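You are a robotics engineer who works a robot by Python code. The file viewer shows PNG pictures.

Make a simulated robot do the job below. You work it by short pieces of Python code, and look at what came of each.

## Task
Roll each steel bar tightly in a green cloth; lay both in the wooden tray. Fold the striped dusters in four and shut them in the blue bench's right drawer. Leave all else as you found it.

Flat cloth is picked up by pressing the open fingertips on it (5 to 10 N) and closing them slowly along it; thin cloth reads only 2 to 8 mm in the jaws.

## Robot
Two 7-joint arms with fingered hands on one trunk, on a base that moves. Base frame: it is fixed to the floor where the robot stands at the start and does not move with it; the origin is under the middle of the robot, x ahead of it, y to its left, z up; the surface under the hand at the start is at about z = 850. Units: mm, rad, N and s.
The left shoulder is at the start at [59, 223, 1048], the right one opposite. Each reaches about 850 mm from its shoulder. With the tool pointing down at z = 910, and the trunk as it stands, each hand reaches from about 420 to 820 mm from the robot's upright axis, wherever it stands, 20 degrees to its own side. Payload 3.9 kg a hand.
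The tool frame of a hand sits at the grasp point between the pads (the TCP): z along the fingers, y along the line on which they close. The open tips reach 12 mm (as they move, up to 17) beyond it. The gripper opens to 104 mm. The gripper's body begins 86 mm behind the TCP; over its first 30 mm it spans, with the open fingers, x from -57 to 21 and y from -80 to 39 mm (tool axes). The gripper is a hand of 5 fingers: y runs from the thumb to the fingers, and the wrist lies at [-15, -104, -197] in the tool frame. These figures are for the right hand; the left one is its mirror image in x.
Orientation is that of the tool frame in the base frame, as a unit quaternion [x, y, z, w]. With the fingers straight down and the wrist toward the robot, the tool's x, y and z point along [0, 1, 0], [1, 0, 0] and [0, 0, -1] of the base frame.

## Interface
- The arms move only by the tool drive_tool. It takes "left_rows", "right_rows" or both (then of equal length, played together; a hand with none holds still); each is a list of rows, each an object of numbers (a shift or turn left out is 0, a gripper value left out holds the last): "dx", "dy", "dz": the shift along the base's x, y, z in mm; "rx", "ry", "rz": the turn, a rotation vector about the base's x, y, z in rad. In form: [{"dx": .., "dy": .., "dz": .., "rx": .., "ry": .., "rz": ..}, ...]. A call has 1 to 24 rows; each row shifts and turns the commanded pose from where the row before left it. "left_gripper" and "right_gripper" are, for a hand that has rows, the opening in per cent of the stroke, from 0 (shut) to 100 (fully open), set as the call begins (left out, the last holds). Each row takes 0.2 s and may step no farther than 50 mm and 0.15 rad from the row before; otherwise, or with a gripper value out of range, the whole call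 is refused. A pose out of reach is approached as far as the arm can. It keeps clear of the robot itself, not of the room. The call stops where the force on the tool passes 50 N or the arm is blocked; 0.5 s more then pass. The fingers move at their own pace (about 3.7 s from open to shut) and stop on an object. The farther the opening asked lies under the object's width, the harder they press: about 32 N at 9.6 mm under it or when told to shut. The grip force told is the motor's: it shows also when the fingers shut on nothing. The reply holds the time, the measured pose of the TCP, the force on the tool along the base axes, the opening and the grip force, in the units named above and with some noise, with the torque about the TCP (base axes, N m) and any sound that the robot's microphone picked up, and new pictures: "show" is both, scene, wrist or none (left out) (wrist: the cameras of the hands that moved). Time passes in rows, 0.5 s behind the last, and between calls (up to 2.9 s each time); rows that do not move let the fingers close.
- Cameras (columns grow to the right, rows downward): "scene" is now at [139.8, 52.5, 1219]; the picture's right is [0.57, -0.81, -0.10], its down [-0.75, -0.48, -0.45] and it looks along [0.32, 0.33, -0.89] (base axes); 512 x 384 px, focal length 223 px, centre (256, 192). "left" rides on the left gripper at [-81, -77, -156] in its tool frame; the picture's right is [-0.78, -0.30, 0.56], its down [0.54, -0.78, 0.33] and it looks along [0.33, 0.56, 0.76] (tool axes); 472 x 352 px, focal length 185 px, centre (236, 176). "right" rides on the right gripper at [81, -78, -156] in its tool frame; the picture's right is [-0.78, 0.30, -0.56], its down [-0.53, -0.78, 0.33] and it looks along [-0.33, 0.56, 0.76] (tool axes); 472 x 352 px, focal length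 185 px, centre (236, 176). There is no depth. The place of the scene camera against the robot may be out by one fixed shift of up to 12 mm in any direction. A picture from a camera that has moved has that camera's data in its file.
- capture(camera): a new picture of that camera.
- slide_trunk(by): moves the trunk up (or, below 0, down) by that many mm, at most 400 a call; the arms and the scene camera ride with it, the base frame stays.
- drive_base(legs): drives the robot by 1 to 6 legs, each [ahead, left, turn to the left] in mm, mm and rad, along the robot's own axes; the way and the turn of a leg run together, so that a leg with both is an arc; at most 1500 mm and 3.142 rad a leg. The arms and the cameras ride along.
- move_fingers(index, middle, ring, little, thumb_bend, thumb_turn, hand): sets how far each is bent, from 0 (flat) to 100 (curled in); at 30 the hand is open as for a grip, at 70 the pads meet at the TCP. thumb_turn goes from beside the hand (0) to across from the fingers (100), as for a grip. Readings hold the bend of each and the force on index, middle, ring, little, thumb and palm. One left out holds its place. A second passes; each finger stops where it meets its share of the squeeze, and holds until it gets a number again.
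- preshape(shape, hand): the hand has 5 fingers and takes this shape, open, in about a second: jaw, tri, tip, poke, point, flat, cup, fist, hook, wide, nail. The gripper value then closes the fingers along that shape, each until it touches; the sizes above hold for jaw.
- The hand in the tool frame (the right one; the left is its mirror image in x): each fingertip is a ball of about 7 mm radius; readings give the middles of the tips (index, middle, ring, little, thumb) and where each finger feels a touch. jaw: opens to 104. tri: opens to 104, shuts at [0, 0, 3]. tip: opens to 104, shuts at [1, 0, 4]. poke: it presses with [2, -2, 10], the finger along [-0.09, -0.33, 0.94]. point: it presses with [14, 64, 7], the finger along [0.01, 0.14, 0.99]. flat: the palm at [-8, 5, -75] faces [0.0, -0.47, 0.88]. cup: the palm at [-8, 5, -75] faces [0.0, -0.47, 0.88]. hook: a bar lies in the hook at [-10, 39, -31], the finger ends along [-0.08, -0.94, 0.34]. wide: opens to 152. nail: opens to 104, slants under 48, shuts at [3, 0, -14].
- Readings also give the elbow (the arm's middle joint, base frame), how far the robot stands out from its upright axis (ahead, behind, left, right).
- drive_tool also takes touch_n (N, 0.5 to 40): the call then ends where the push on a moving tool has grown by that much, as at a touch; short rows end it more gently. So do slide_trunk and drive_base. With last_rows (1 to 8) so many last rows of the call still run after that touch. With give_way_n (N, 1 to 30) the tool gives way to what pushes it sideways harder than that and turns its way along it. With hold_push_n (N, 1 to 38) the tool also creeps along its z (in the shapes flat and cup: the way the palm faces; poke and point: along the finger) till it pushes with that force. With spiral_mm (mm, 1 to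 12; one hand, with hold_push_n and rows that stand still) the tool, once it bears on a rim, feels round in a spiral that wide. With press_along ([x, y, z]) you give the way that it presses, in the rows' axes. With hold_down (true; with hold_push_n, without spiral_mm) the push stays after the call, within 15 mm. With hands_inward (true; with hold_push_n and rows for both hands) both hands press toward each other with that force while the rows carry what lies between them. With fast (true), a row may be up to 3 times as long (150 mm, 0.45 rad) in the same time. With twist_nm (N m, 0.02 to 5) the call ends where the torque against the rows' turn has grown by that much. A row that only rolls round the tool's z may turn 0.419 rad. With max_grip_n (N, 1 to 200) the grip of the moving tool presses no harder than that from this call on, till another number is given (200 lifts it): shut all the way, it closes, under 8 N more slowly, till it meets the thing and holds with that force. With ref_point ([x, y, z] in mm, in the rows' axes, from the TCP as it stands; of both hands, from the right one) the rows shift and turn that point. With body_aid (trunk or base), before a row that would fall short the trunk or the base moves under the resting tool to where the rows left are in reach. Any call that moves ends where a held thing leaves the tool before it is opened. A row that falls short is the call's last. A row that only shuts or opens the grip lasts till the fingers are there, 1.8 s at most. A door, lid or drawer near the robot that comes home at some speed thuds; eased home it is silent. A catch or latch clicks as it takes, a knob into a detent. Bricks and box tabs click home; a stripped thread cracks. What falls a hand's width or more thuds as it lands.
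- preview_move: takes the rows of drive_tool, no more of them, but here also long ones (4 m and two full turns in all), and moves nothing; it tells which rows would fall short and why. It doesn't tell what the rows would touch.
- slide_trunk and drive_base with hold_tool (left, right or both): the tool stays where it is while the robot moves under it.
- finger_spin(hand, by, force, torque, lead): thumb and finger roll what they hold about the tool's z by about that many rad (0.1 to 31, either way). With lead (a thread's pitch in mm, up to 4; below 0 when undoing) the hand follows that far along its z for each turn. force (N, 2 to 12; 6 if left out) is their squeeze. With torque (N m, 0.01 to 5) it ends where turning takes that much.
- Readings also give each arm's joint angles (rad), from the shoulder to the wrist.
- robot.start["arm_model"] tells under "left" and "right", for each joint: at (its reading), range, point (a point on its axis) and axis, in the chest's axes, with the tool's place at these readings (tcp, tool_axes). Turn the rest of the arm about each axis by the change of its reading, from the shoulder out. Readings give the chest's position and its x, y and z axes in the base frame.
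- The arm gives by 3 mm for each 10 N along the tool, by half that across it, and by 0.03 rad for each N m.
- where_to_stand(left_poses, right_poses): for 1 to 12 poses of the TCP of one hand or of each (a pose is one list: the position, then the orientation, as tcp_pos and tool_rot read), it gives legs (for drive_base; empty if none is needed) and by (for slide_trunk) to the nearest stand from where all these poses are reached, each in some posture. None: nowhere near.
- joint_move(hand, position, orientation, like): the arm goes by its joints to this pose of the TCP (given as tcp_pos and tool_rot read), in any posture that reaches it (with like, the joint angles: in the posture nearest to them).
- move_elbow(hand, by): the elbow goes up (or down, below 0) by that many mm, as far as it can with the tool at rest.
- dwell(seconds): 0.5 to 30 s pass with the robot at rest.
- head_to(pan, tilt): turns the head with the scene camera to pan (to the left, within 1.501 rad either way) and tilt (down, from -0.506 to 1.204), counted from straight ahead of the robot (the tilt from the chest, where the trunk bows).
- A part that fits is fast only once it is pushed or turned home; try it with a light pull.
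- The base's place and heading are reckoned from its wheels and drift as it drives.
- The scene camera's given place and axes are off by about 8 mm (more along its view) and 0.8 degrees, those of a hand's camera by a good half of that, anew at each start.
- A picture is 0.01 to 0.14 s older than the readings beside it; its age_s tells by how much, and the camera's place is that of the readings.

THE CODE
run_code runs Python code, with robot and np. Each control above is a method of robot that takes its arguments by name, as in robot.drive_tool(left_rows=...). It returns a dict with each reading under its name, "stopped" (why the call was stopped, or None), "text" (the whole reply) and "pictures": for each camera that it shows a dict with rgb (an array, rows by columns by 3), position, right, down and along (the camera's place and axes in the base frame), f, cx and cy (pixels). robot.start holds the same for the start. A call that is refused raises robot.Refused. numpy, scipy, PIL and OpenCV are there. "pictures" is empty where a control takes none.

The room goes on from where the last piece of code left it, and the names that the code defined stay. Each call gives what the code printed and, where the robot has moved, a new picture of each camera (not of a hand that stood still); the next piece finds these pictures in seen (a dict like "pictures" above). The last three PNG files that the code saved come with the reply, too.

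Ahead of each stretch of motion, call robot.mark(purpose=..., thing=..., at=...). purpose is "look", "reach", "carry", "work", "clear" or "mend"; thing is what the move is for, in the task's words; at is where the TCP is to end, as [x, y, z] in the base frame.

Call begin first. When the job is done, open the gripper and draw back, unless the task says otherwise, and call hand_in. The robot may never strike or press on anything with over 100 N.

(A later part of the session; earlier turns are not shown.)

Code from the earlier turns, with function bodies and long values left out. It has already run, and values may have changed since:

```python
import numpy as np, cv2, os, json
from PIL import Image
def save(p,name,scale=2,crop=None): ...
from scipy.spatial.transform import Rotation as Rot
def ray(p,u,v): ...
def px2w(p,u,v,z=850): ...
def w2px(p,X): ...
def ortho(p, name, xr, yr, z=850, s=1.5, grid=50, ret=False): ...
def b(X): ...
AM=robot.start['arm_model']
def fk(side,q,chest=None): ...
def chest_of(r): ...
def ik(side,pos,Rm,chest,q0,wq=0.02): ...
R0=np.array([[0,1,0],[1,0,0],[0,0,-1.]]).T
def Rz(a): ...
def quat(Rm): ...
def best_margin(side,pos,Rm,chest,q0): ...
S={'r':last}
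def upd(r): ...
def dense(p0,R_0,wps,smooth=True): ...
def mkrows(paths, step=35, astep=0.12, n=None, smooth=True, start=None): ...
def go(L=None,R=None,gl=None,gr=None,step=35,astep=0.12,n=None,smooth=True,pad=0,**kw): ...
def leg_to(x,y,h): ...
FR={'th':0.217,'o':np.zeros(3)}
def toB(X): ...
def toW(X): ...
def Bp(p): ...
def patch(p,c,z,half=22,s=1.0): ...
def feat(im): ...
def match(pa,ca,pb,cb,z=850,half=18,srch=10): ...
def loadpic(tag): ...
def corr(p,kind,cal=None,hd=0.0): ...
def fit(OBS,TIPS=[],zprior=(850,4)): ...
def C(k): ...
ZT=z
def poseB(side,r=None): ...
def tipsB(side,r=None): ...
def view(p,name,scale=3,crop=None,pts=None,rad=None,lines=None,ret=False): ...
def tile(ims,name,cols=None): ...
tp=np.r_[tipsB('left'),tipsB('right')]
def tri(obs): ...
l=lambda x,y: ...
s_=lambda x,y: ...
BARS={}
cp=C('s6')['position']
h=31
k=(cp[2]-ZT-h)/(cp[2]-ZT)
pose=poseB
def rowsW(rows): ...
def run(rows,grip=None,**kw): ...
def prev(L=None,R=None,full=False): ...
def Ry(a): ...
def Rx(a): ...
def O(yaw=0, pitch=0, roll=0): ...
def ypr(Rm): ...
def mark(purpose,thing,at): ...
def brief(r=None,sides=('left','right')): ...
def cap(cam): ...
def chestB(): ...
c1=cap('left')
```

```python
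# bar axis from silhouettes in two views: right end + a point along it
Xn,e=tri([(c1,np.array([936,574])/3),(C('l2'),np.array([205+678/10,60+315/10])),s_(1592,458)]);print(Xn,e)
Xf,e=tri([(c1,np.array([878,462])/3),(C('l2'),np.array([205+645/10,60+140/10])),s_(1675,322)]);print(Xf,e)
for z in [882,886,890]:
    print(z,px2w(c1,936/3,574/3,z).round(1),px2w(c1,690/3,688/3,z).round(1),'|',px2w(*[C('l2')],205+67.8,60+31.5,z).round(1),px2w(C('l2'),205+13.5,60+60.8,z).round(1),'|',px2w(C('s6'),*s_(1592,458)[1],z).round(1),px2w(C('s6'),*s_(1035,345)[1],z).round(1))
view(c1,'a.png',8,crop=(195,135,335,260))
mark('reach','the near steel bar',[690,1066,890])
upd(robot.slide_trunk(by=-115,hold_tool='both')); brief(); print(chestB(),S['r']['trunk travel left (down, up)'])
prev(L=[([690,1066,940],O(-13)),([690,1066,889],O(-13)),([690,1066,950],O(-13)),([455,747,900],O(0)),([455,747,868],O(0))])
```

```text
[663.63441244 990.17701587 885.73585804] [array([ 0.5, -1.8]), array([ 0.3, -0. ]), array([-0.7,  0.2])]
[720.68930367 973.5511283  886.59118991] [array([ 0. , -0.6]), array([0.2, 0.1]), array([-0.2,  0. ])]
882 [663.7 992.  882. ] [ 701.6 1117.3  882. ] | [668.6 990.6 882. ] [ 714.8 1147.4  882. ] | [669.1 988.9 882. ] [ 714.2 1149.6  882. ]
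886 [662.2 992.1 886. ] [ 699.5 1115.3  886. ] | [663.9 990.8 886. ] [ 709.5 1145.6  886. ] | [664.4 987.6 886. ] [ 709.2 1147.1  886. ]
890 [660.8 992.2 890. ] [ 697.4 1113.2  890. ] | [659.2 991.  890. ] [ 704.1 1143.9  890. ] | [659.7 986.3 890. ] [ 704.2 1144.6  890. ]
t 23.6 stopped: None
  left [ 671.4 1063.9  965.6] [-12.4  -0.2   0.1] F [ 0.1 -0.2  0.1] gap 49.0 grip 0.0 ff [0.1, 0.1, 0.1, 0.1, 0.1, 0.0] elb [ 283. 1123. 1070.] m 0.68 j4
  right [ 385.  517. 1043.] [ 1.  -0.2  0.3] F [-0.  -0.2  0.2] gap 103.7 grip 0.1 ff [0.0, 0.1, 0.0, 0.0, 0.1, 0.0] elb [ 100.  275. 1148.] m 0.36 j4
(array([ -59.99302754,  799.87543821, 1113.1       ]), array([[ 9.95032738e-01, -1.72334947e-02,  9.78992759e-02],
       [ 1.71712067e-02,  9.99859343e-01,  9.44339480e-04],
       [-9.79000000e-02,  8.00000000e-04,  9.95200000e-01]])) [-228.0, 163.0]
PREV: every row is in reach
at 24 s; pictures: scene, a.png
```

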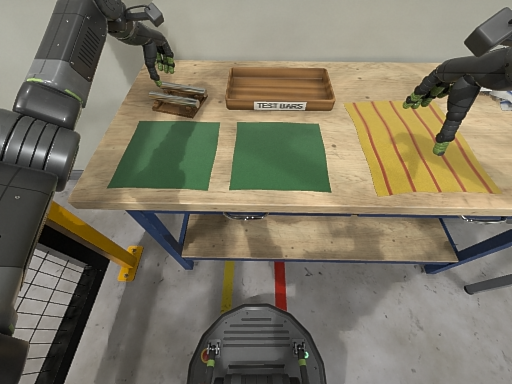

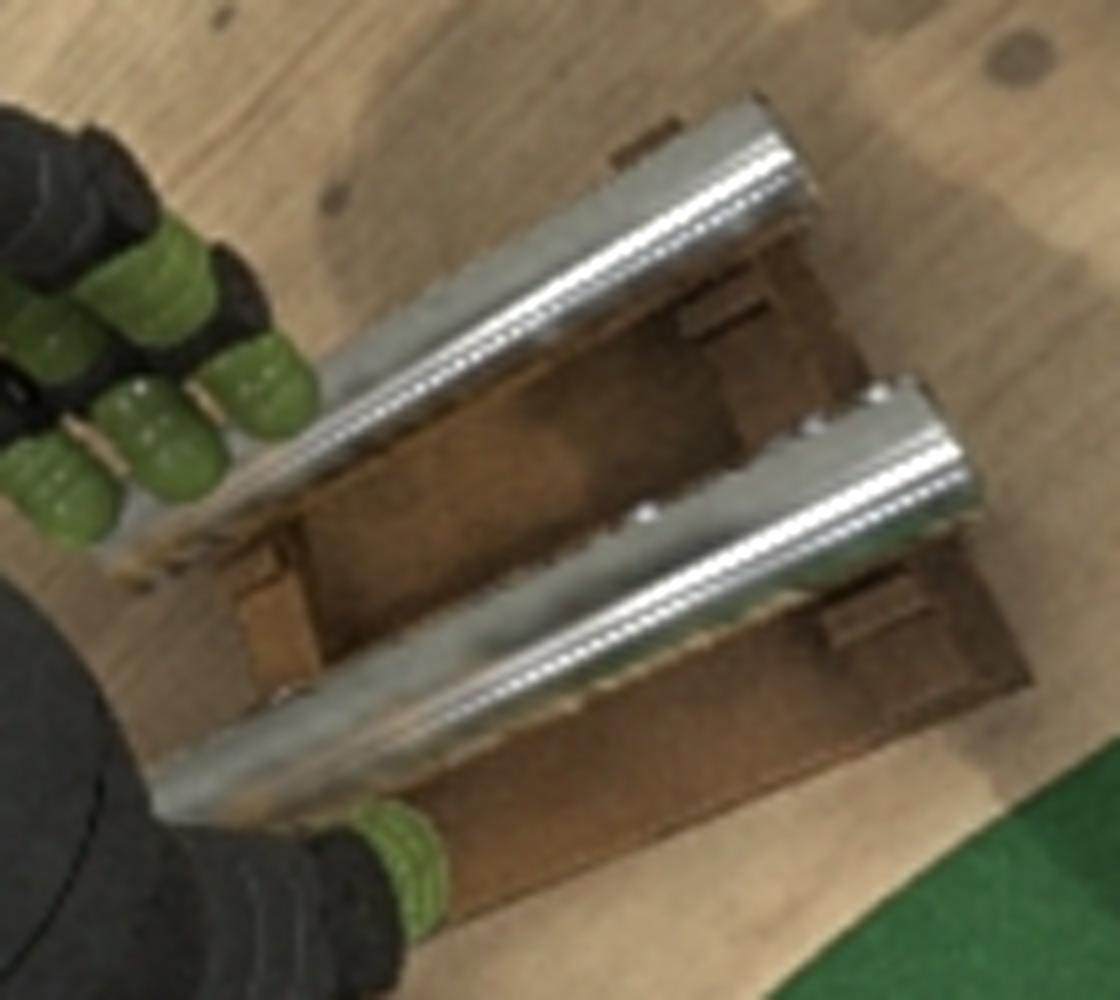

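```python
print(S['r']['left_fingertips'])
Rg=O(-16); G=np.array([686.5,1068,890])-4*Rg[:,0]
mark('reach','the near steel bar',G)
go(L=[(G+[-1,0,35],Rg),(G,Rg)],gl=44,step=22); brief(sides=['left'])
if not S['r']['stopped']:
    upd(robot.drive_tool(left_rows=[dict(dx=0)],left_gripper=0)); brief(sides=['left']); print(S['r']['left_fingertips'])
view(cap('left'),'a.png',3)
```

```text
[[-5.6, 32.0, 4.0], [11.0, 32.6, 4.0], [27.2, 33.6, -0.8], [43.1, 34.8, -11.6], [-0.2, -31.7, 3.0]]
t 25.0 stopped: None
  left [ 685.3 1063.3  889.5] [-16.3   0.3   0.2] F [ 0.  -0.3  0.1] gap 45.9 grip 0.1 ff [0.1, 0.0, 0.0, 0.0, 0.2, 0.0] elb [ 286. 1106. 1050.] m 0.49 j4
t 27.0 stopped: None
  left [ 685.4 1064.7  890.7] [-16.2   0.3   0.3] F [1.6 1.  3.4] gap 15.3 grip 32.0 ff [17.1, 6.8, 4.4, 0.1, 27.6, 0.0] elb [ 285. 1107. 1050.] m 0.49 j4
[[-12.3, 14.4, 4.6], [10.7, 15.2, 2.7], [26.9, 13.4, 0.6], [42.9, 13.2, -12.1], [-1.2, -16.1, 1.8]]
at 27 s; pictures: scene, left, a.png
```

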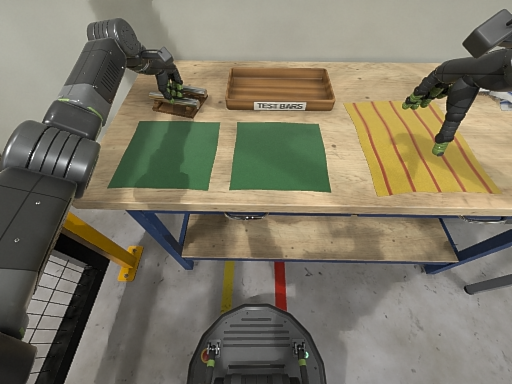

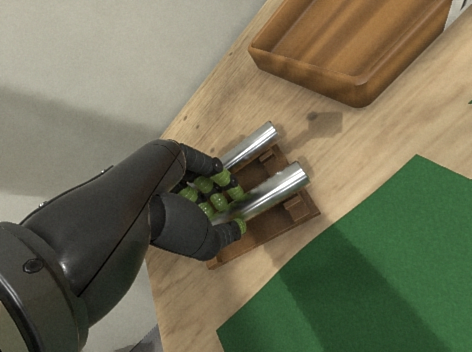

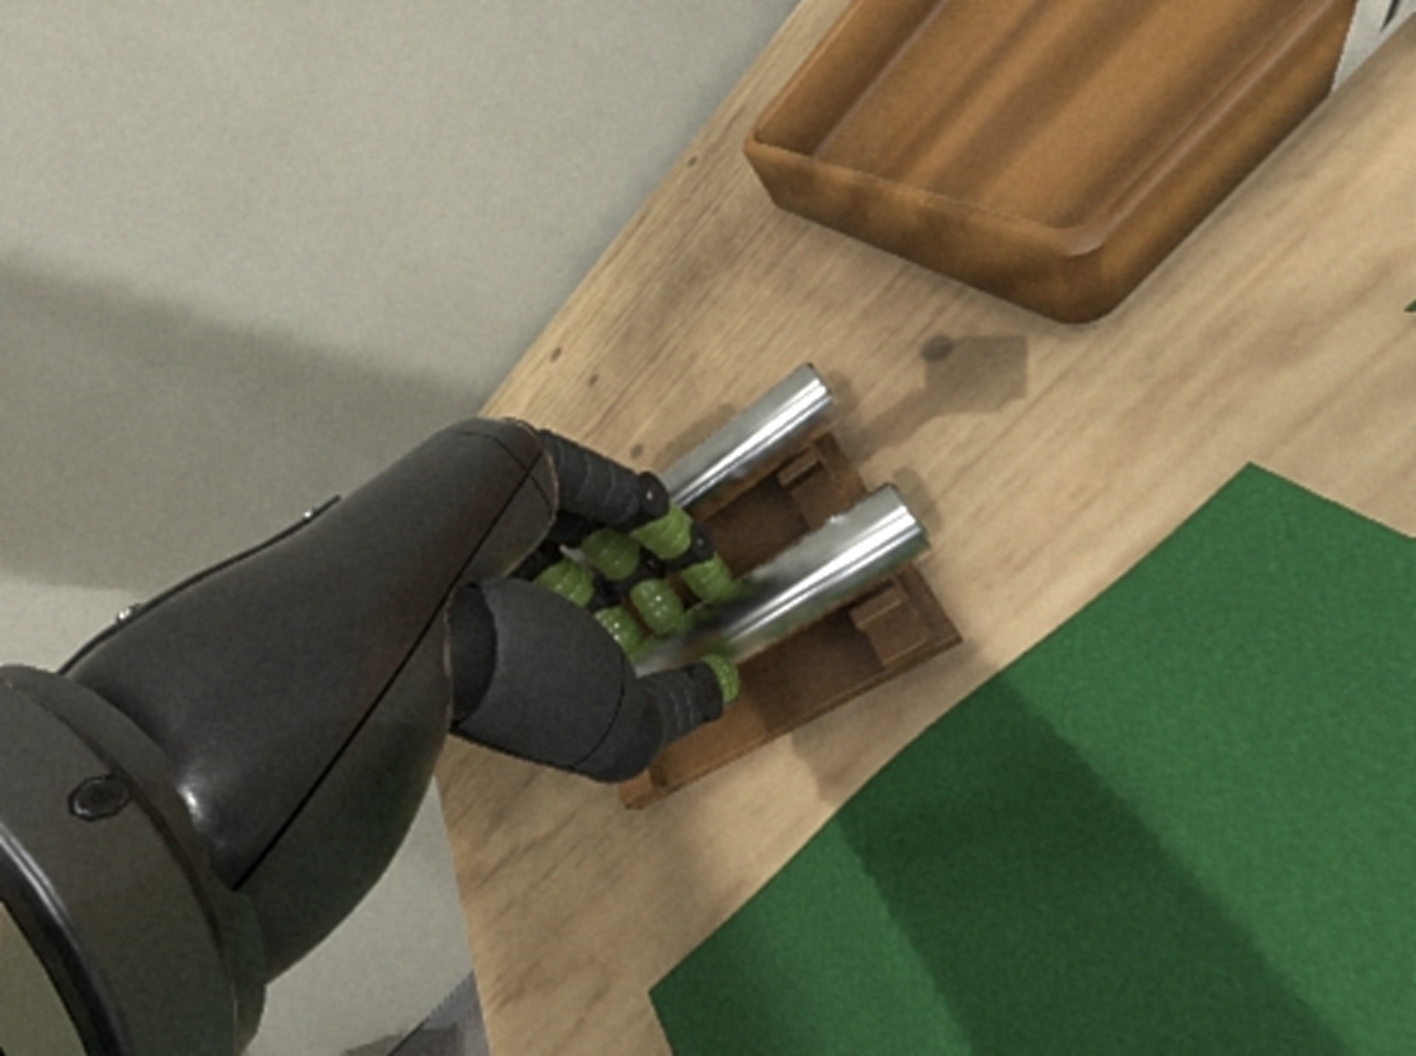

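```python
print([l for l in S['r']['text'].split('\n') if l.startswith('left')])
c2=cap('left')
X,e=tri([(c2,np.array([910,516])/3),(c1,np.array([936,574])/3),(C('l2'),np.array([205+678/10,60+315/10]))]);print(X,e)
print(tipsB('left').round(1))
view(c2,'a.png',10,crop=(195,140,325,250),pts=list(tipsB('left')),rad=7)
```

```text
['left_tcp_pos: [440.1, 1187.3, 890.7]', 'left_tool_rot: [0.73, 0.683, 0.004, 0.0]', 'left_wrist_force: [1.4, 1.3, 3.4]', 'left_mean force: [0.29, 0.11, 0.6]', 'left_torque: [0.06, -0.03, 0.08]', 'left_finger_gap: 15.3', 'left_grip_force: 32.0', 'left_shape: jaw', 'left_bend: [63.0, 64.0, 66.0, 67.0, 62.0, 100.0]', 'left_finger forces: [17.1, 6.8, 4.4, 0.1, 27.6, 0.0]', 'left_fingertips: [[-12.3, 14.4, 4.6], [10.7, 15.2, 2.7], [26.9, 13.4, 0.6], [42.9, 13.2, -12.1], [-1.2, -16.1, 1.8]]', 'left_touch: [[-11.6, 12.6, 5.1], [10.2, 10.9, 5.2], [26.5, 9.5, 3.2], -, [-0.9, -11.9, 4.3]]', 'left_joint angles: [1.428, 0.272, -0.632, 0.527, 0.85, -1.115, -0.272]', 'left_elbow: [40.0, 1142.0, 1050.0]', "left joints allow a turn about the tool's z of: [0.175, -1.047]"]
[660.90816986 990.93251606 888.70167361] [array([-1.2,  0.9]), array([ 1. , -0.5]), array([-0. , -0.1])]
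[[ 695.8 1048.9  886.1]
 [ 703.  1070.7  888.1]
 [ 705.8 1086.8  890.3]
 [ 710.  1102.1  903.1]
 [ 669.6 1068.1  888.8]]
at 27 s; pictures: a.png
```

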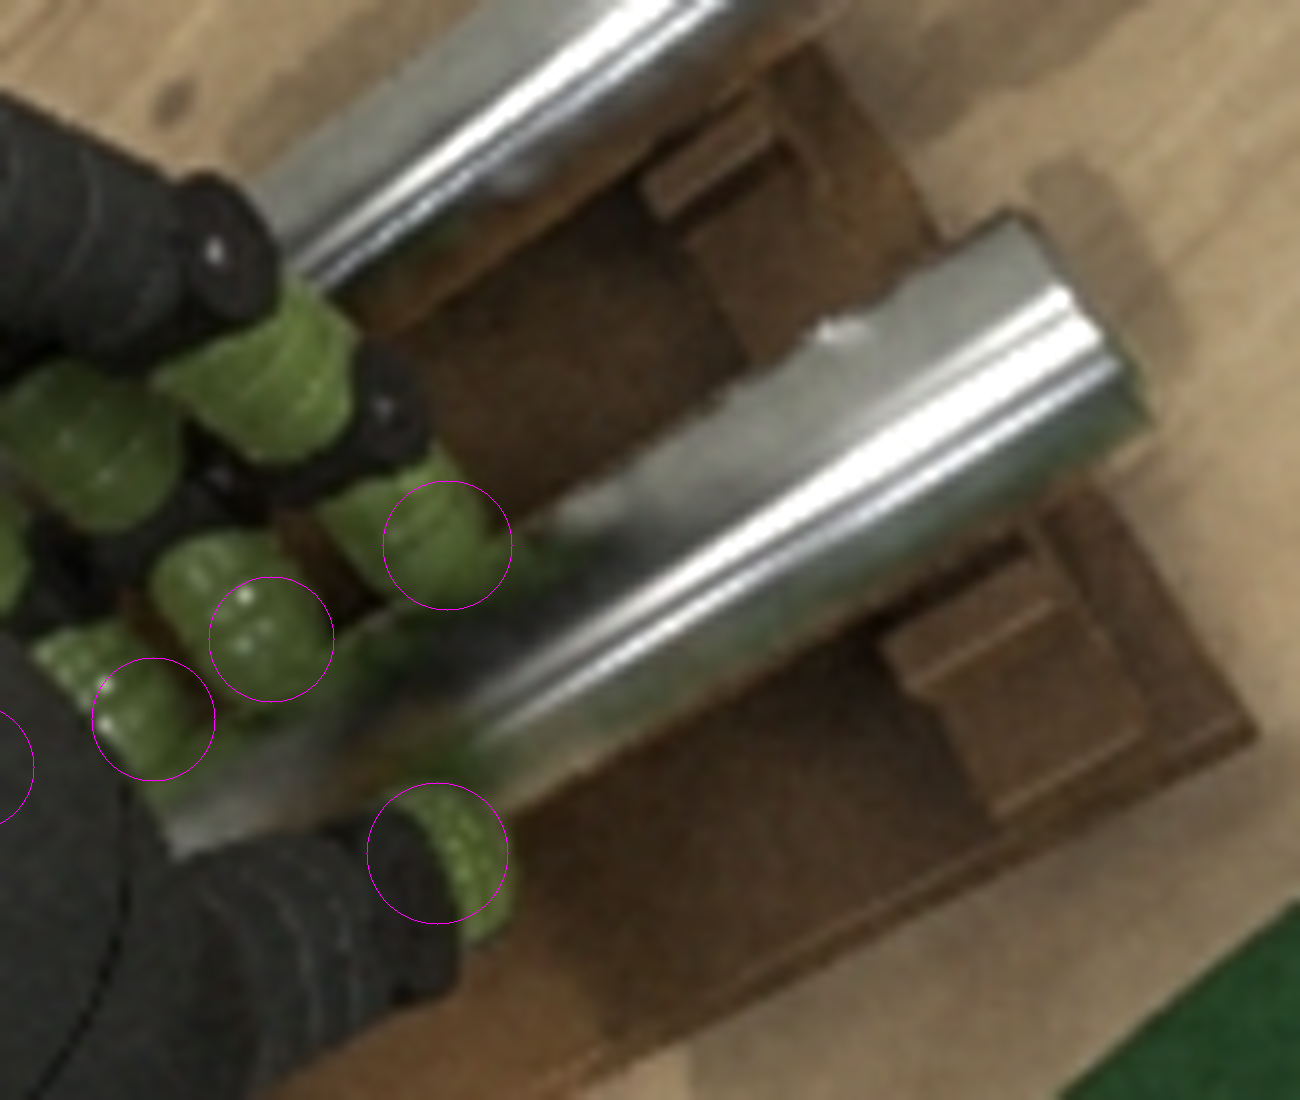

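```python
p,Rm=pose('left')
mark('carry','the first steel bar',[450,743,870])
go(L=[(p+[0,0,10],Rm),(p+[-3,-2,42],Rm)],step=12); brief(sides=['left']); print([l for l in S['r']['text'].split('\n') if l.startswith('left_touch')])
view(cap('left'),'a.png',3)
```

```text
t 28.0 stopped: stopped in row 4 (left hand): the held thing left the tool; the commanded pose is now the measured one
  left [ 683.5 1063.4  920.4] [-16.2   0.2   0.3] F [-0.2 -0.2  0. ] gap 2.7 grip 0.1 ff [0.0, 0.0, 0.0, 0.0, 0.0, 0.0] elb [ 287. 1109. 1062.] m 0.53 j4
  >> stopped in row 4 (left hand): the held thing left the tool; the commanded pose is now the measured one
[]
at 28 s; pictures: scene, left, a.png
```

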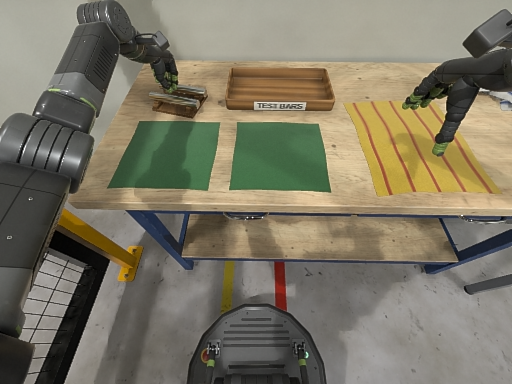

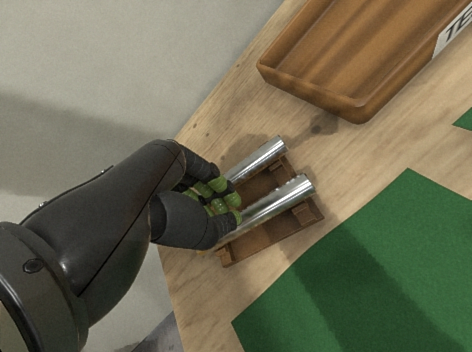

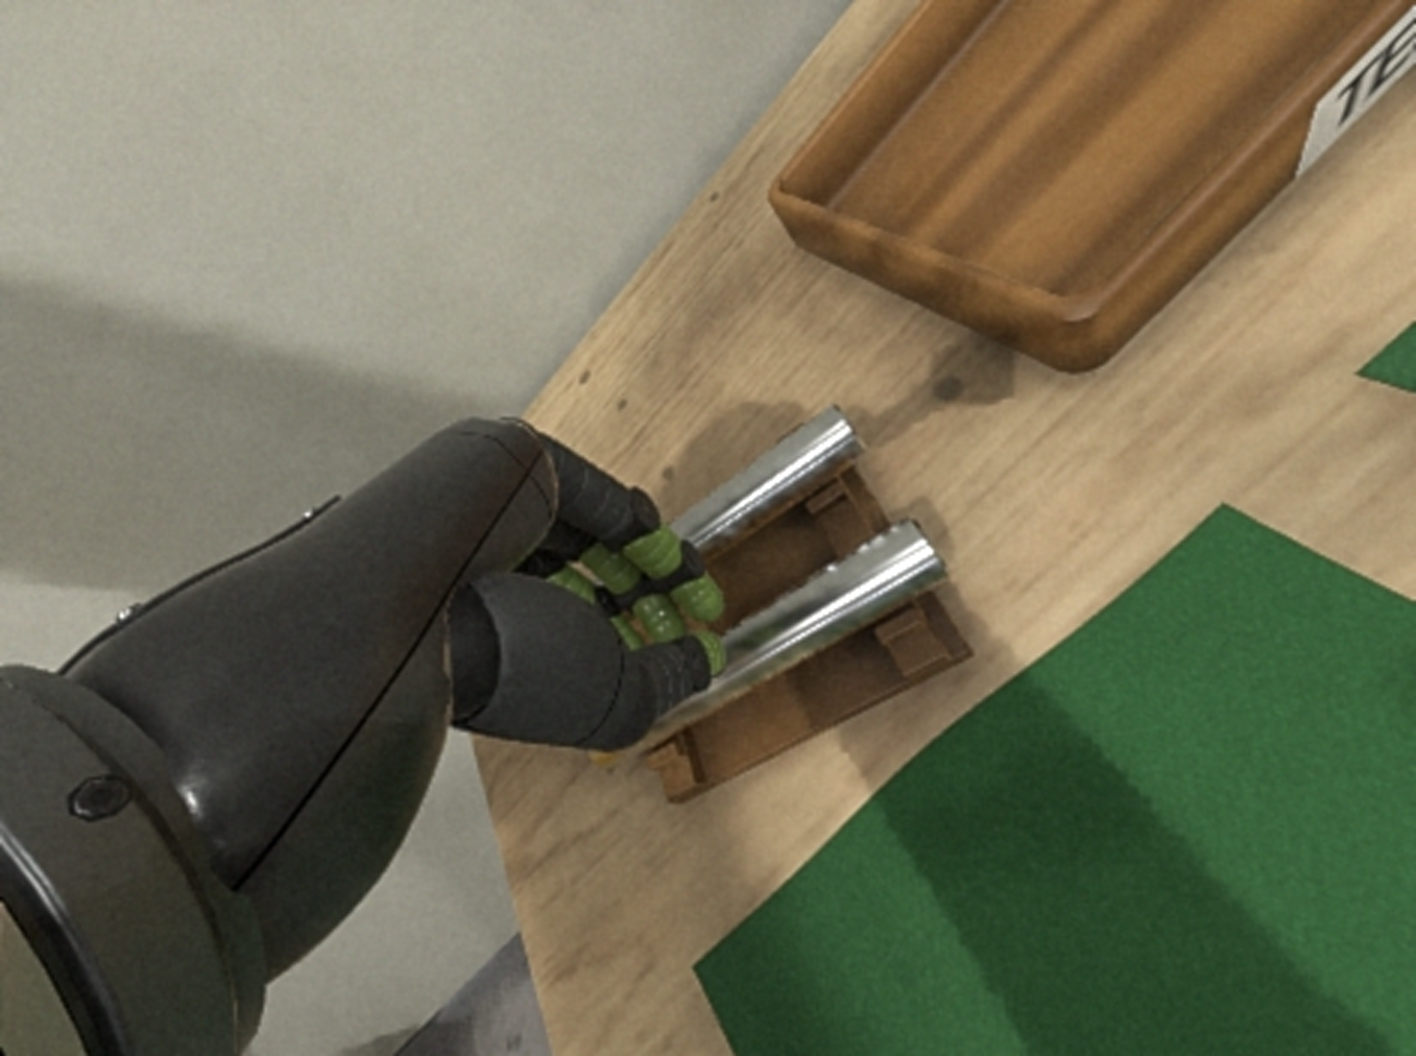

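```python
c3=cap('left')
print(px2w(c3,928/3,548/3,886).round(1),px2w(c3,740/3,662/3,886).round(1))
G=np.array([686.0,1068,880.5])-4*Rg[:,0]
mark('mend','the near steel bar',G)
go(L=[(G+[0,0,36],Rg),(G+[0,0,28],Rg)],gl=42,n=4); brief(sides=['left'])
go(L=[(G,Rg)],step=12); brief(sides=['left'])
if not S['r']['stopped']:
    upd(robot.drive_tool(left_rows=[dict(dx=0)],left_gripper=0)); brief(sides=['left']); print(S['r']['left_fingertips'],S['r'].get('left_touch'))
view(cap('left'),'a.png',3)
```

```text
[661.7 989.8 886. ] [ 682.4 1068.6  886. ]
t 29.9 stopped: None
  left [ 683.7 1066.1  908.7] [-16.2   0.2   0.3] F [ 0.  -0.3 -0.2] gap 41.8 grip 0.1 ff [0.0, 0.0, 0.1, 0.0, 0.0, 0.0] elb [ 286. 1110. 1056.] m 0.52 j4
t 31.0 stopped: None
  left [ 684.5 1063.3  881.3] [-15.8  -0.1  -0.2] F [-1.6  0.3  1.4] gap 41.5 grip 0.1 ff [0.0, 2.0, 0.0, 0.0, 0.1, 0.1] elb [ 286. 1103. 1048.] m 0.47 j4
t 32.7 stopped: None
  left [ 685.7 1063.7  878. ] [-15.9  -0.2  -0.1] F [ 1.5 -0.5  0.2] gap 11.6 grip 32.4 ff [10.3, 0.0, 1.1, 5.7, 23.1, 0.1] elb [ 286. 1103. 1047.] m 0.46 j4
[[-9.3, 6.5, 1.5], [10.0, 3.4, -0.9], [27.6, 11.0, -0.2], [44.8, 14.4, -11.9], [-0.8, -1.1, -2.3]] [[-11.9, 17.4, -22.4], None, [27.8, 8.0, -6.2], [45.8, 11.0, -12.5], [-1.0, -3.2, -11.9]]
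at 33 s; pictures: scene, left, a.png
```

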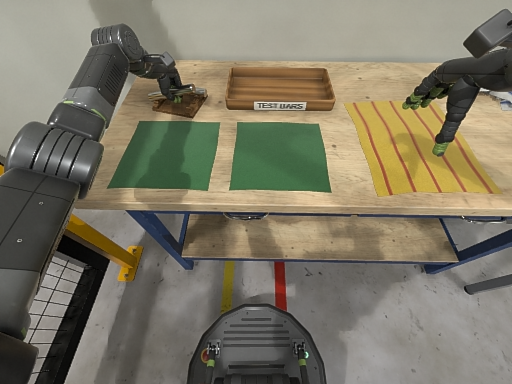

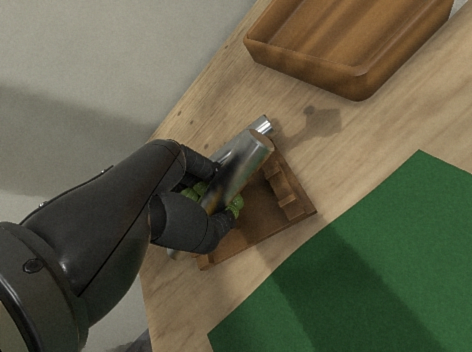

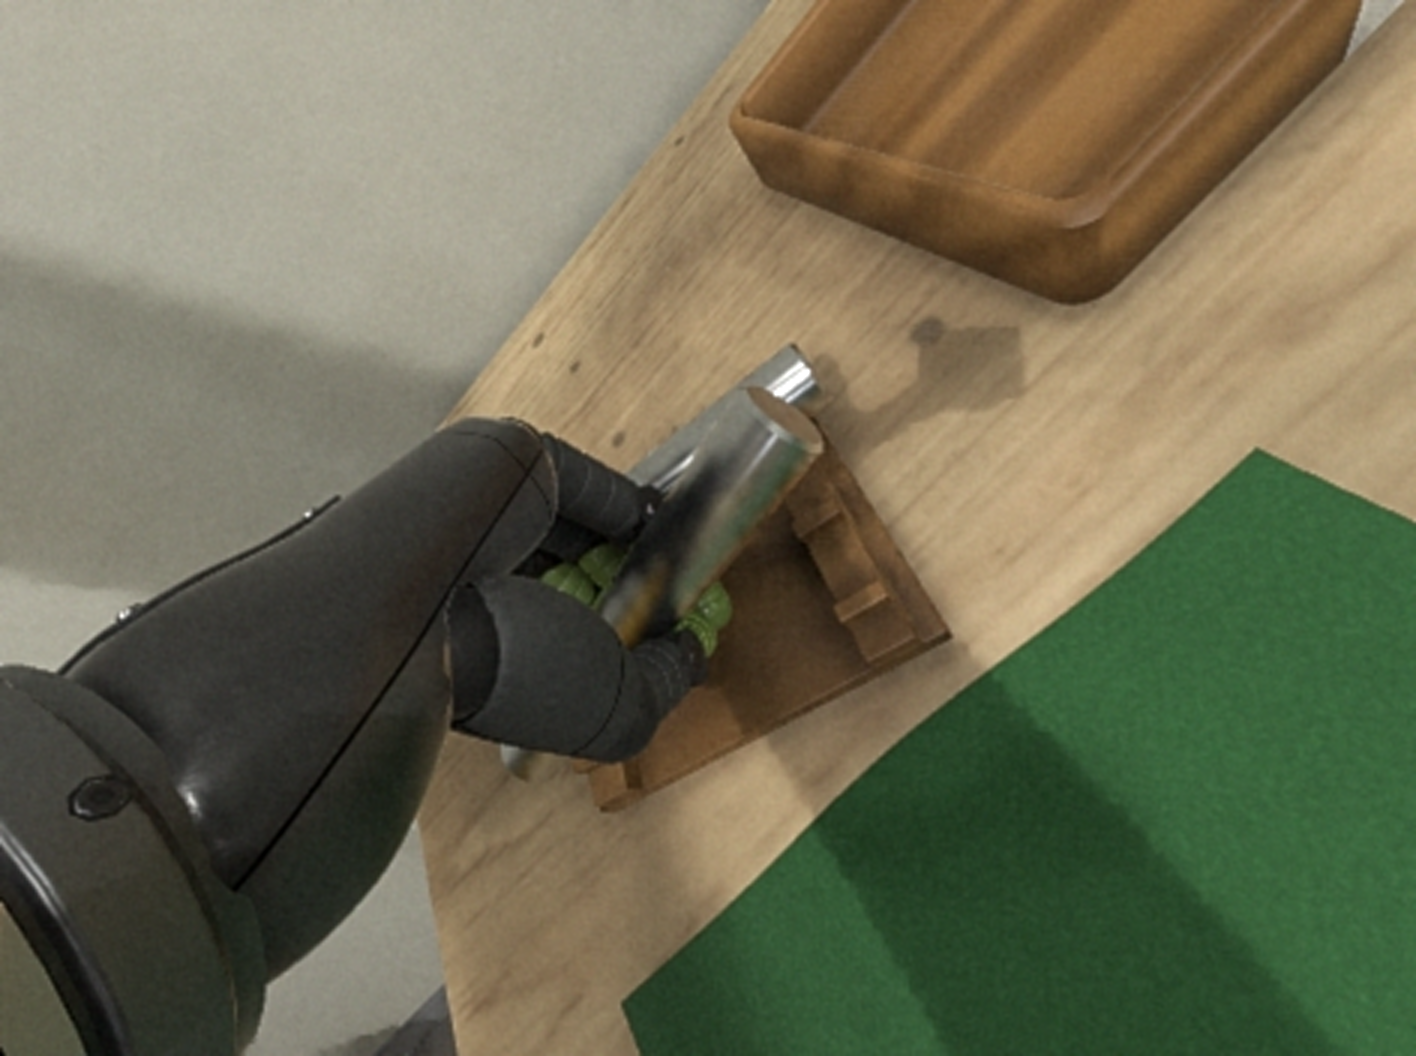

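```python
c4=cap('left'); s7=cap('scene')
view(s7,'a.png',14,crop=(135,65,225,125),pts=list(tipsB('left')),rad=7)
view(c4,'b.png',8,crop=(150,110,320,275))
print([l for l in S['r']['text'].split('\n') if l.startswith('left')])
```

```text
['left_tcp_pos: [440.6, 1186.4, 878.0]', 'left_tool_rot: [0.728, 0.685, -0.002, -0.001]', 'left_wrist_force: [1.6, -0.2, 0.2]', 'left_mean force: [0.07, -0.02, 0.11]', 'left_torque: [0.05, 0.02, -0.1]', 'left_finger_gap: 11.6', 'left_grip_force: 32.4', 'left_shape: jaw', 'left_bend: [71.0, 72.0, 69.0, 65.0, 66.0, 100.0]', 'left_finger forces: [10.3, 0.0, 1.1, 5.7, 23.1, 0.1]', 'left_fingertips: [[-9.3, 6.5, 1.5], [10.0, 3.4, -0.9], [27.6, 11.0, -0.2], [44.8, 14.4, -11.9], [-0.8, -1.1, -2.3]]', 'left_touch: [[-11.9, 17.4, -22.4], -, [27.8, 8.0, -6.2], [45.8, 11.0, -12.5], [-1.0, -3.2, -11.9]]', 'left_joint angles: [1.419, 0.26, -0.62, 0.499, 0.841, -1.103, -0.281]', 'left_elbow: [42.0, 1139.0, 1047.0]', "left joints allow a turn about the tool's z of: [0.0, -1.047]"]
at 33 s; pictures: a.png, b.png
```

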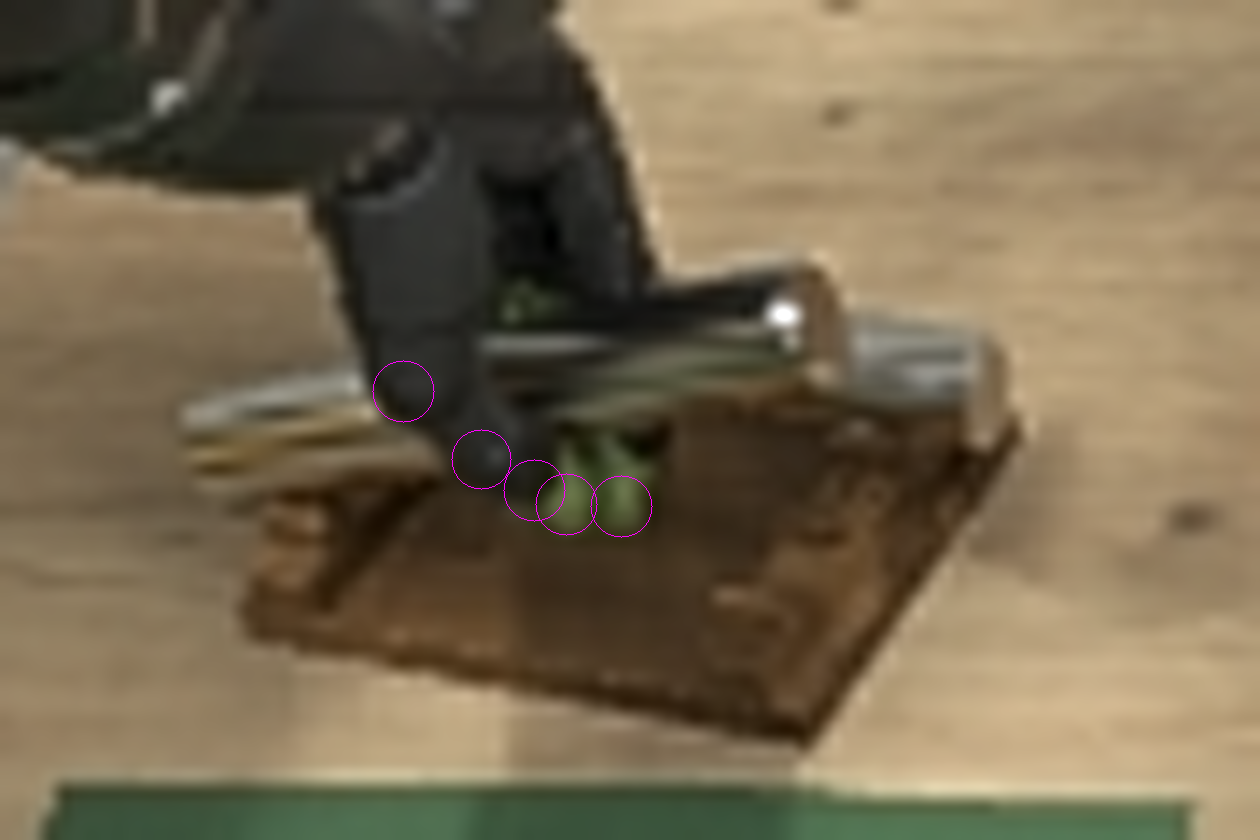

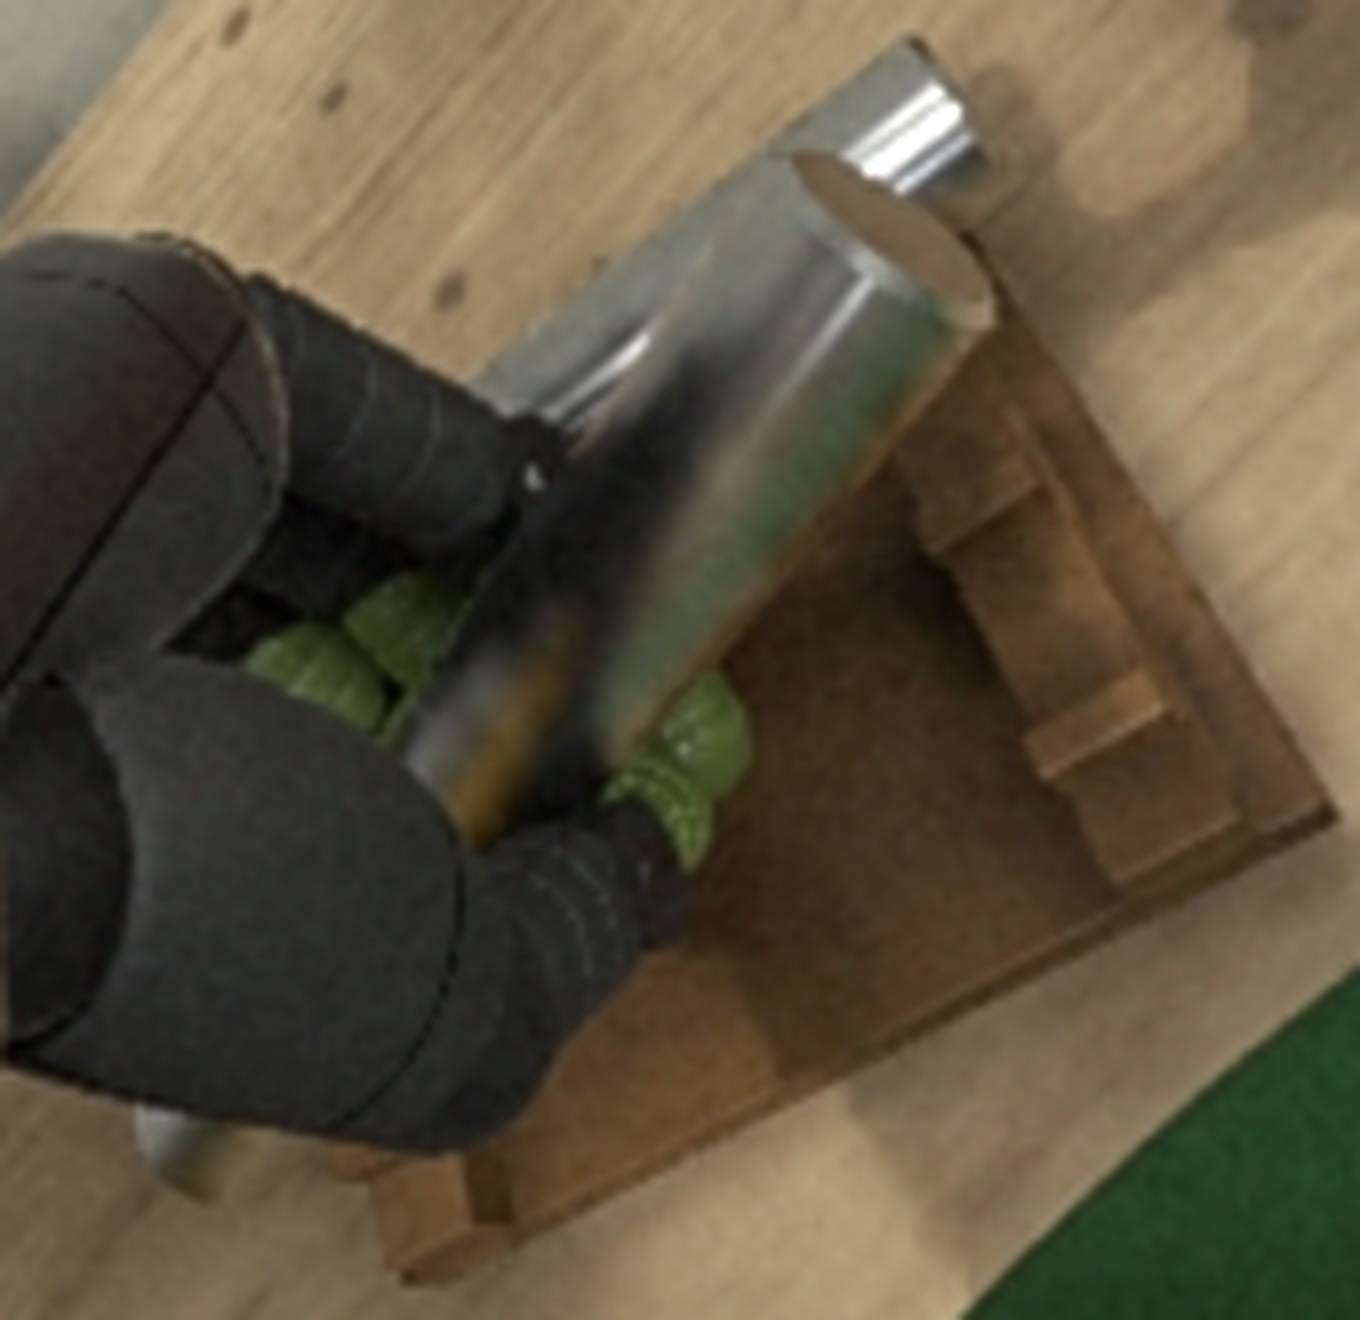

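```python
print(tri([(c4,np.array([150+893/8,110+228/8])),(s7,np.array([135+825/14,65+325/14]))]))
print(tri([(c4,np.array([150+190/8,110+1140/8])),(s7,np.array([135+205/14,65+452/14]))]))
p,Rm=pose('left')
mark('carry','the first steel bar',[450,743,870])
go(L=[(p+[0,0,12],Rm),(p+[-3,-2,45],Rm)],step=9); brief(sides=['left']); print(S['r']['left_fingertips'],S['r'].get('left_touch'),S['r']['left_torque'])
c4=cap('left'); s7=cap('scene')
view(s7,'a.png',14,crop=(130,50,220,120))
view(c4,'b.png',8,crop=(150,110,320,275))
```

```text
(array([679.54781485, 993.72091332, 926.75876086]), [array([0. , 0.3]), array([ 0. , -0.1])])
(array([ 701.28273114, 1148.44018298,  881.61780681]), [array([ 0.4, -0.1]), array([-0.1, -0.1])])
t 34.5 stopped: None
  left [ 682.6 1061.4  924.6] [-15.8  -0.3  -0.3] F [-0.5 -0.3 -6.3] gap 6.1 grip 31.6 ff [15.9, 0.0, 1.1, 5.7, 19.3, 0.0] elb [ 287. 1108. 1064.] m 0.53 j4
[[-5.8, 6.0, 3.4], [10.7, 0.5, -0.7], [26.5, 8.1, -1.8], [42.1, 12.3, -13.6], [-0.7, -1.8, -1.3]] [[-8.7, 16.0, -24.5], None, [28.0, 5.6, -7.2], [42.0, 8.6, -13.2], [-0.4, -8.7, -20.4]] [-0.02, -0.08, 0.02]
at 34 s; pictures: scene, left, a.png, b.png
```

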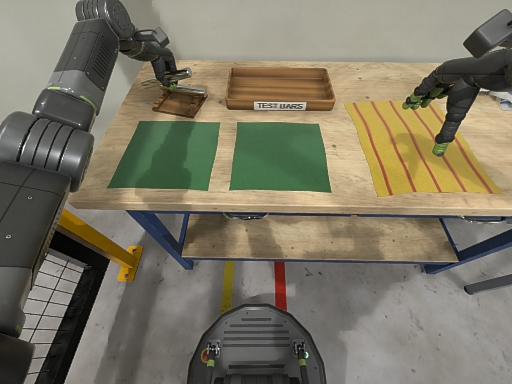

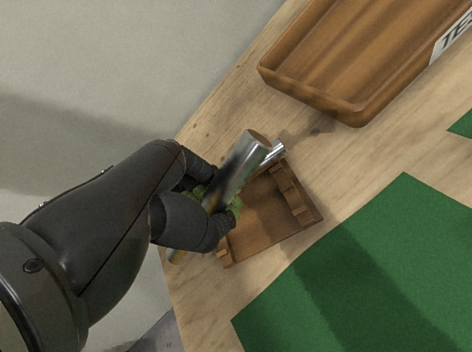

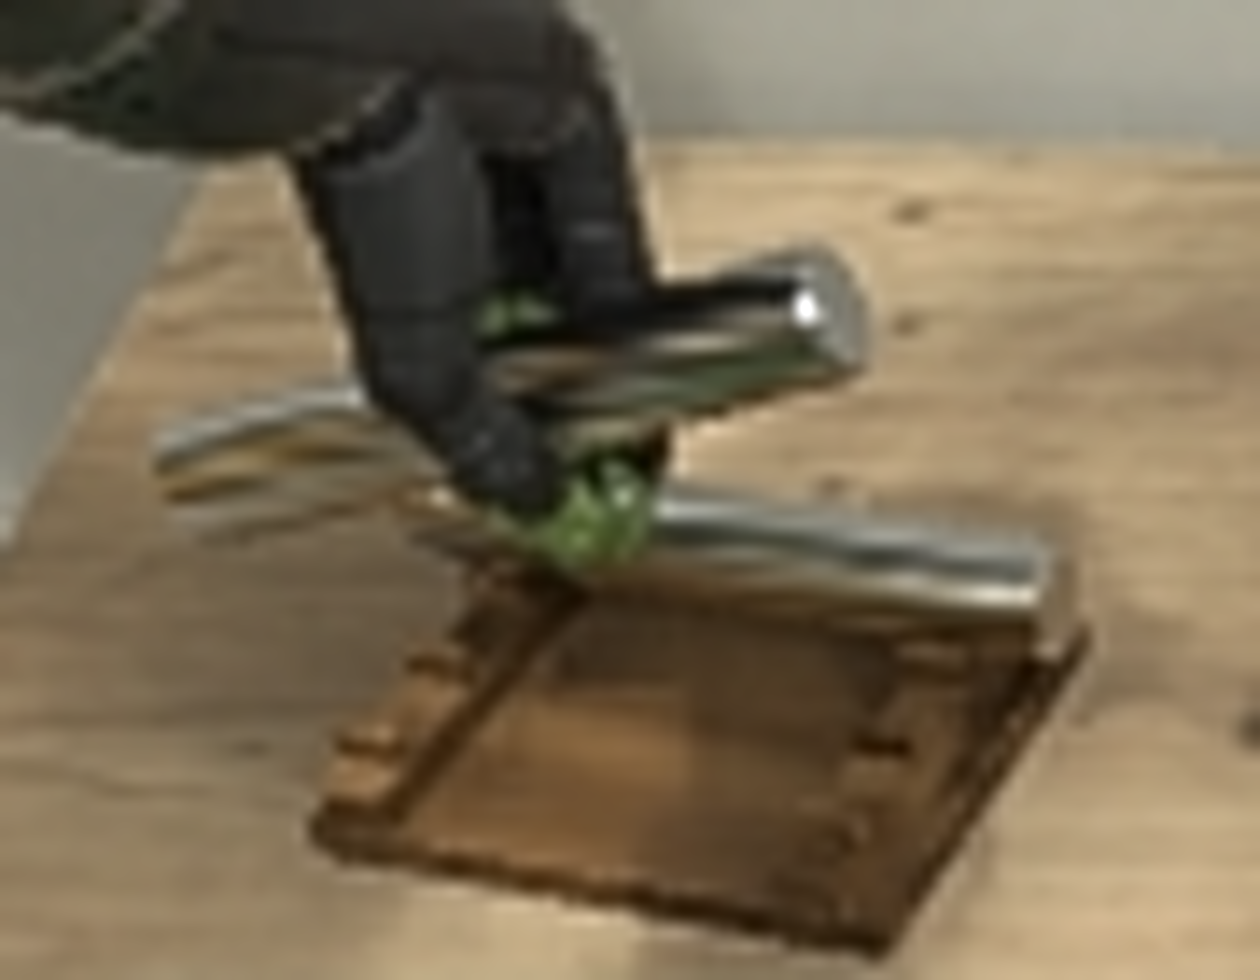

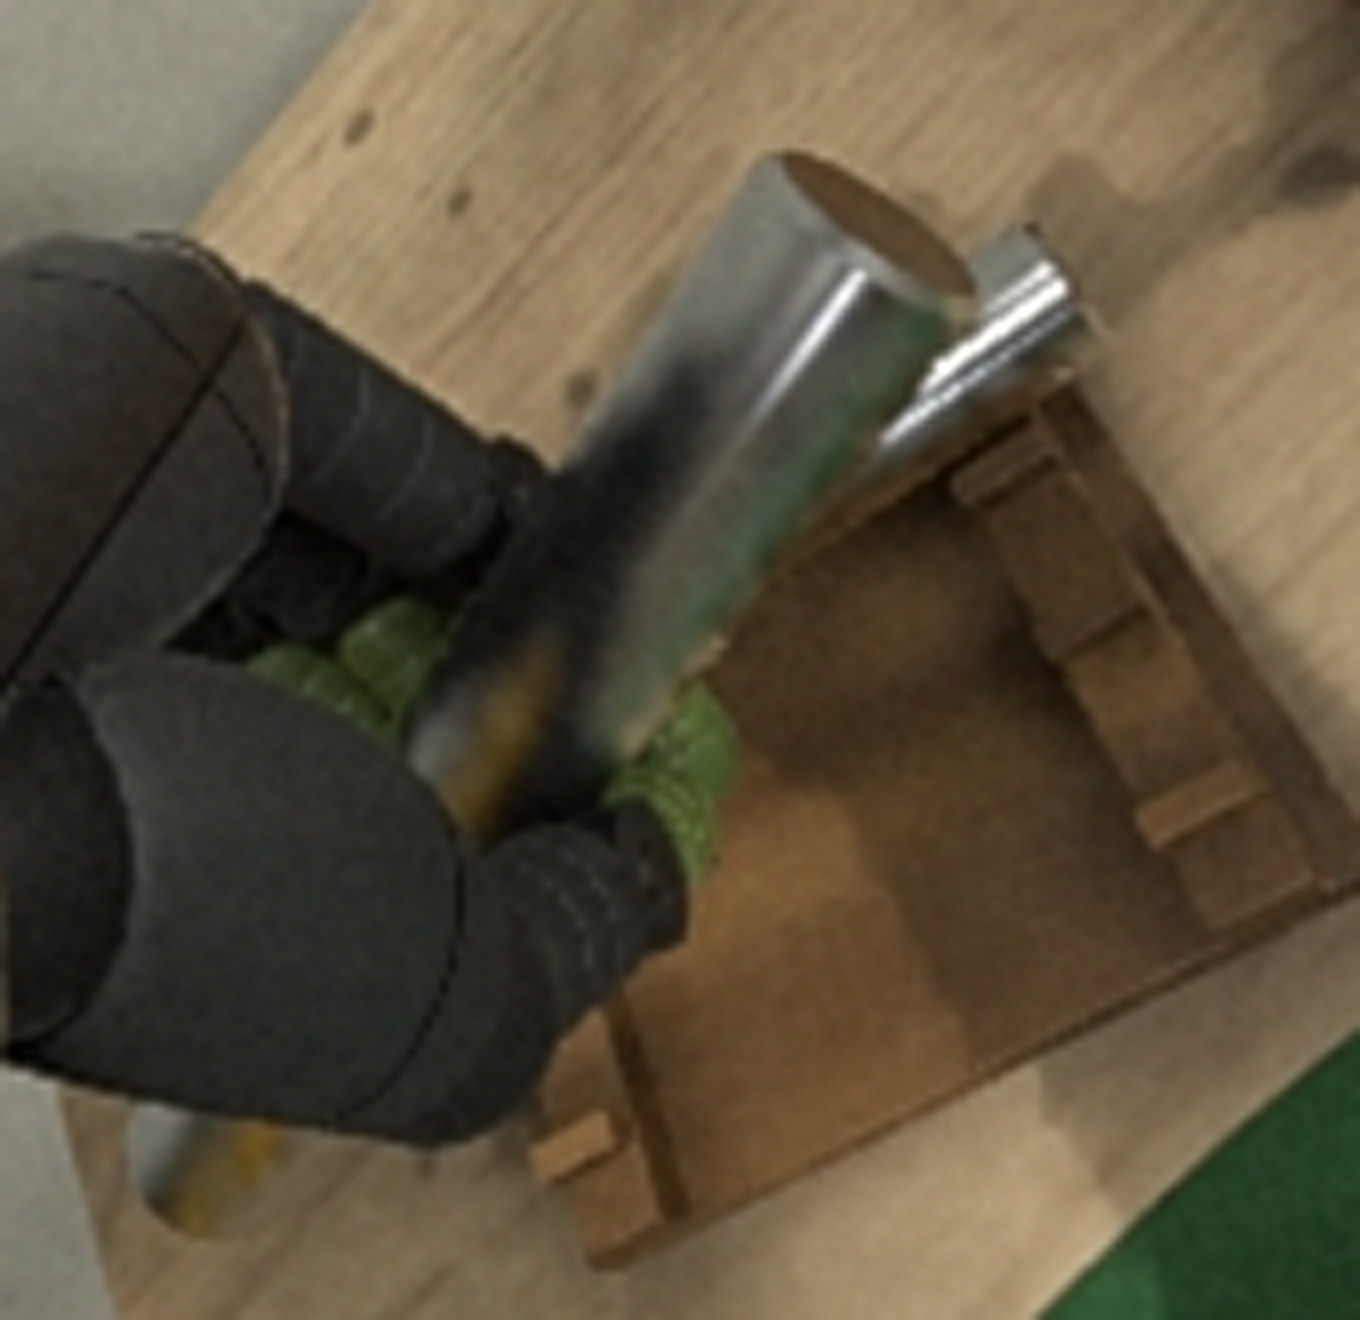

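```python
A,e=tri([(c4,np.array([150+877/8,110+226/8])),(s7,np.array([130+835/14,50+310/14]))]);print(A,e)
Bq,e=tri([(c4,np.array([150+185/8,110+1165/8])),(s7,np.array([130+185/14,50+490/14]))]);print(Bq,e)
p,Rm=pose('left'); At=(A-p)@Rm;Bt=(Bq-p)@Rm; print(At,Bt,np.linalg.norm(A-Bq))
# right cloth corners
def corners(p,z,col,xr,yr,s=2):
    im=ortho(p,None,xr,yr,z=z,s=s,ret=True).astype(float)
    m=col(im).astype(np.uint8); m=cv2.morphologyEx(m,cv2.MORPH_OPEN,np.ones((5,5)))
    cs,_=cv2.findContours(m,cv2.RETR_EXTERNAL,cv2.CHAIN_APPROX_NONE); c=max(cs,key=cv2.contourArea)[:,0].astype(float)
    X=np.stack([xr[1]-(c[:,1]+.5)/s,yr[1]-(c[:,0]+.5)/s],1)
    return {n:X[np.argmax(X@d)].round(1) for n,d in dict(FL=[1,1],FR=[1,-1],NL=[-1,1],NR=[-1,-1]).items()},X
green=lambda im:(im[...,1]>im[...,0]*1.05)&(im[...,1]>im[...,2]*1.1)
print(corners(s7,ZT+1,green,(330,660),(590,895))[0]); print(corners(C('s6'),ZT+1,green,(330,660),(590,895))[0])
print(corners(s7,ZT+1,green,(330,650),(900,1200))[0])
```

```text
[675.0268408  992.82535789 976.79632512] [array([0. , 0.9]), array([ 0.2, -0.2])]
[ 697.04780977 1149.69665635  925.5925649 ] [array([ 1. , -0.4]), array([-0.4, -0.3])]
[-68.37093107  11.11450841 -51.86098865] [ 88.85153514 -10.2291279   -1.45367049] 166.47928524130413
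{'FL': array([617.8, 865.8]), 'FR': array([611.8, 621.8]), 'NL': array([370.8, 872.2]), 'NR': array([366.2, 628.2])}
{'FL': array([615.8, 867.2]), 'FR': array([612.2, 623.2]), 'NL': array([372.2, 872.2]), 'NR': array([367.8, 628.2])}
{'FL': array([ 617.8, 1165.8]), 'FR': array([615.8, 922.8]), 'NL': array([ 372.8, 1171.8]), 'NR': array([367.8, 926.8])}
at 34 s; pictures: none, as the robot has not moved
```

```python
Rp=O(2); T=np.array([441,748.5-8,880])
mark('carry','the first steel bar',T+[0,0,-15])
p,Rm=pose('left')
go(L=[([610,985,940],O(-11)),([455,760,905],O(1)),(T,Rp)],step=32); brief(sides=['left']); print(S['r'].get('left_touch'))
go(L=[(T+[0,0,-22],Rp)],step=3,touch_n=3); brief(sides=['left']); print(tipsB('left').round(1),S['r'].get('left_touch'))
c4=cap('left'); s7=cap('scene')
view(s7,'a.png',8,crop=(200,80,360,210)); view(c4,'b.png',3)
```

```text
t 38.0 stopped: None
  left [439.8 740.5 880.3] [ 2.1  0.2 -0. ] F [-0.2  0.2 -6.2] gap 5.8 grip 32.0 ff [16.3, 0.0, 2.2, 6.7, 22.8, 0.1] elb [ 284. 1043. 1005.] m 0.26 j6
[[-9.5, 16.7, -24.1], None, [27.8, 3.5, -7.1], [41.5, 8.3, -12.9], [0.2, -9.2, -20.8]]
t 40.4 stopped: stopped in row 8 (left hand): the force on the tool changed by as much as was asked; the commanded pose now lies on the row's line, as far along as the tool got
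  left [441.3 740.  861.2] [2.1 0.1 0.2] F [-0.6 -0.4 -4.1] gap 5.1 grip 31.4 ff [19.4, 0.1, 3.1, 2.8, 22.2, 0.0] elb [ 281. 1044.  995.] m 0.30 j6
  >> stopped in row 8 (left hand): the force on the tool changed by as much as was asked; the commanded pose now lies on the row's line, as far along as the tool got
[[446.8 733.7 858.3]
 [441.4 750.6 861.2]
 [447.4 767.1 862.5]
 [454.5 782.8 873.6]
 [439.9 739.  862.1]] [[-8.9, 15.9, -24.2], None, [28.6, 6.9, -7.4], [42.3, 10.8, -12.4], [0.2, -7.5, -20.8]]
at 40 s; pictures: scene, left, a.png, b.png
```

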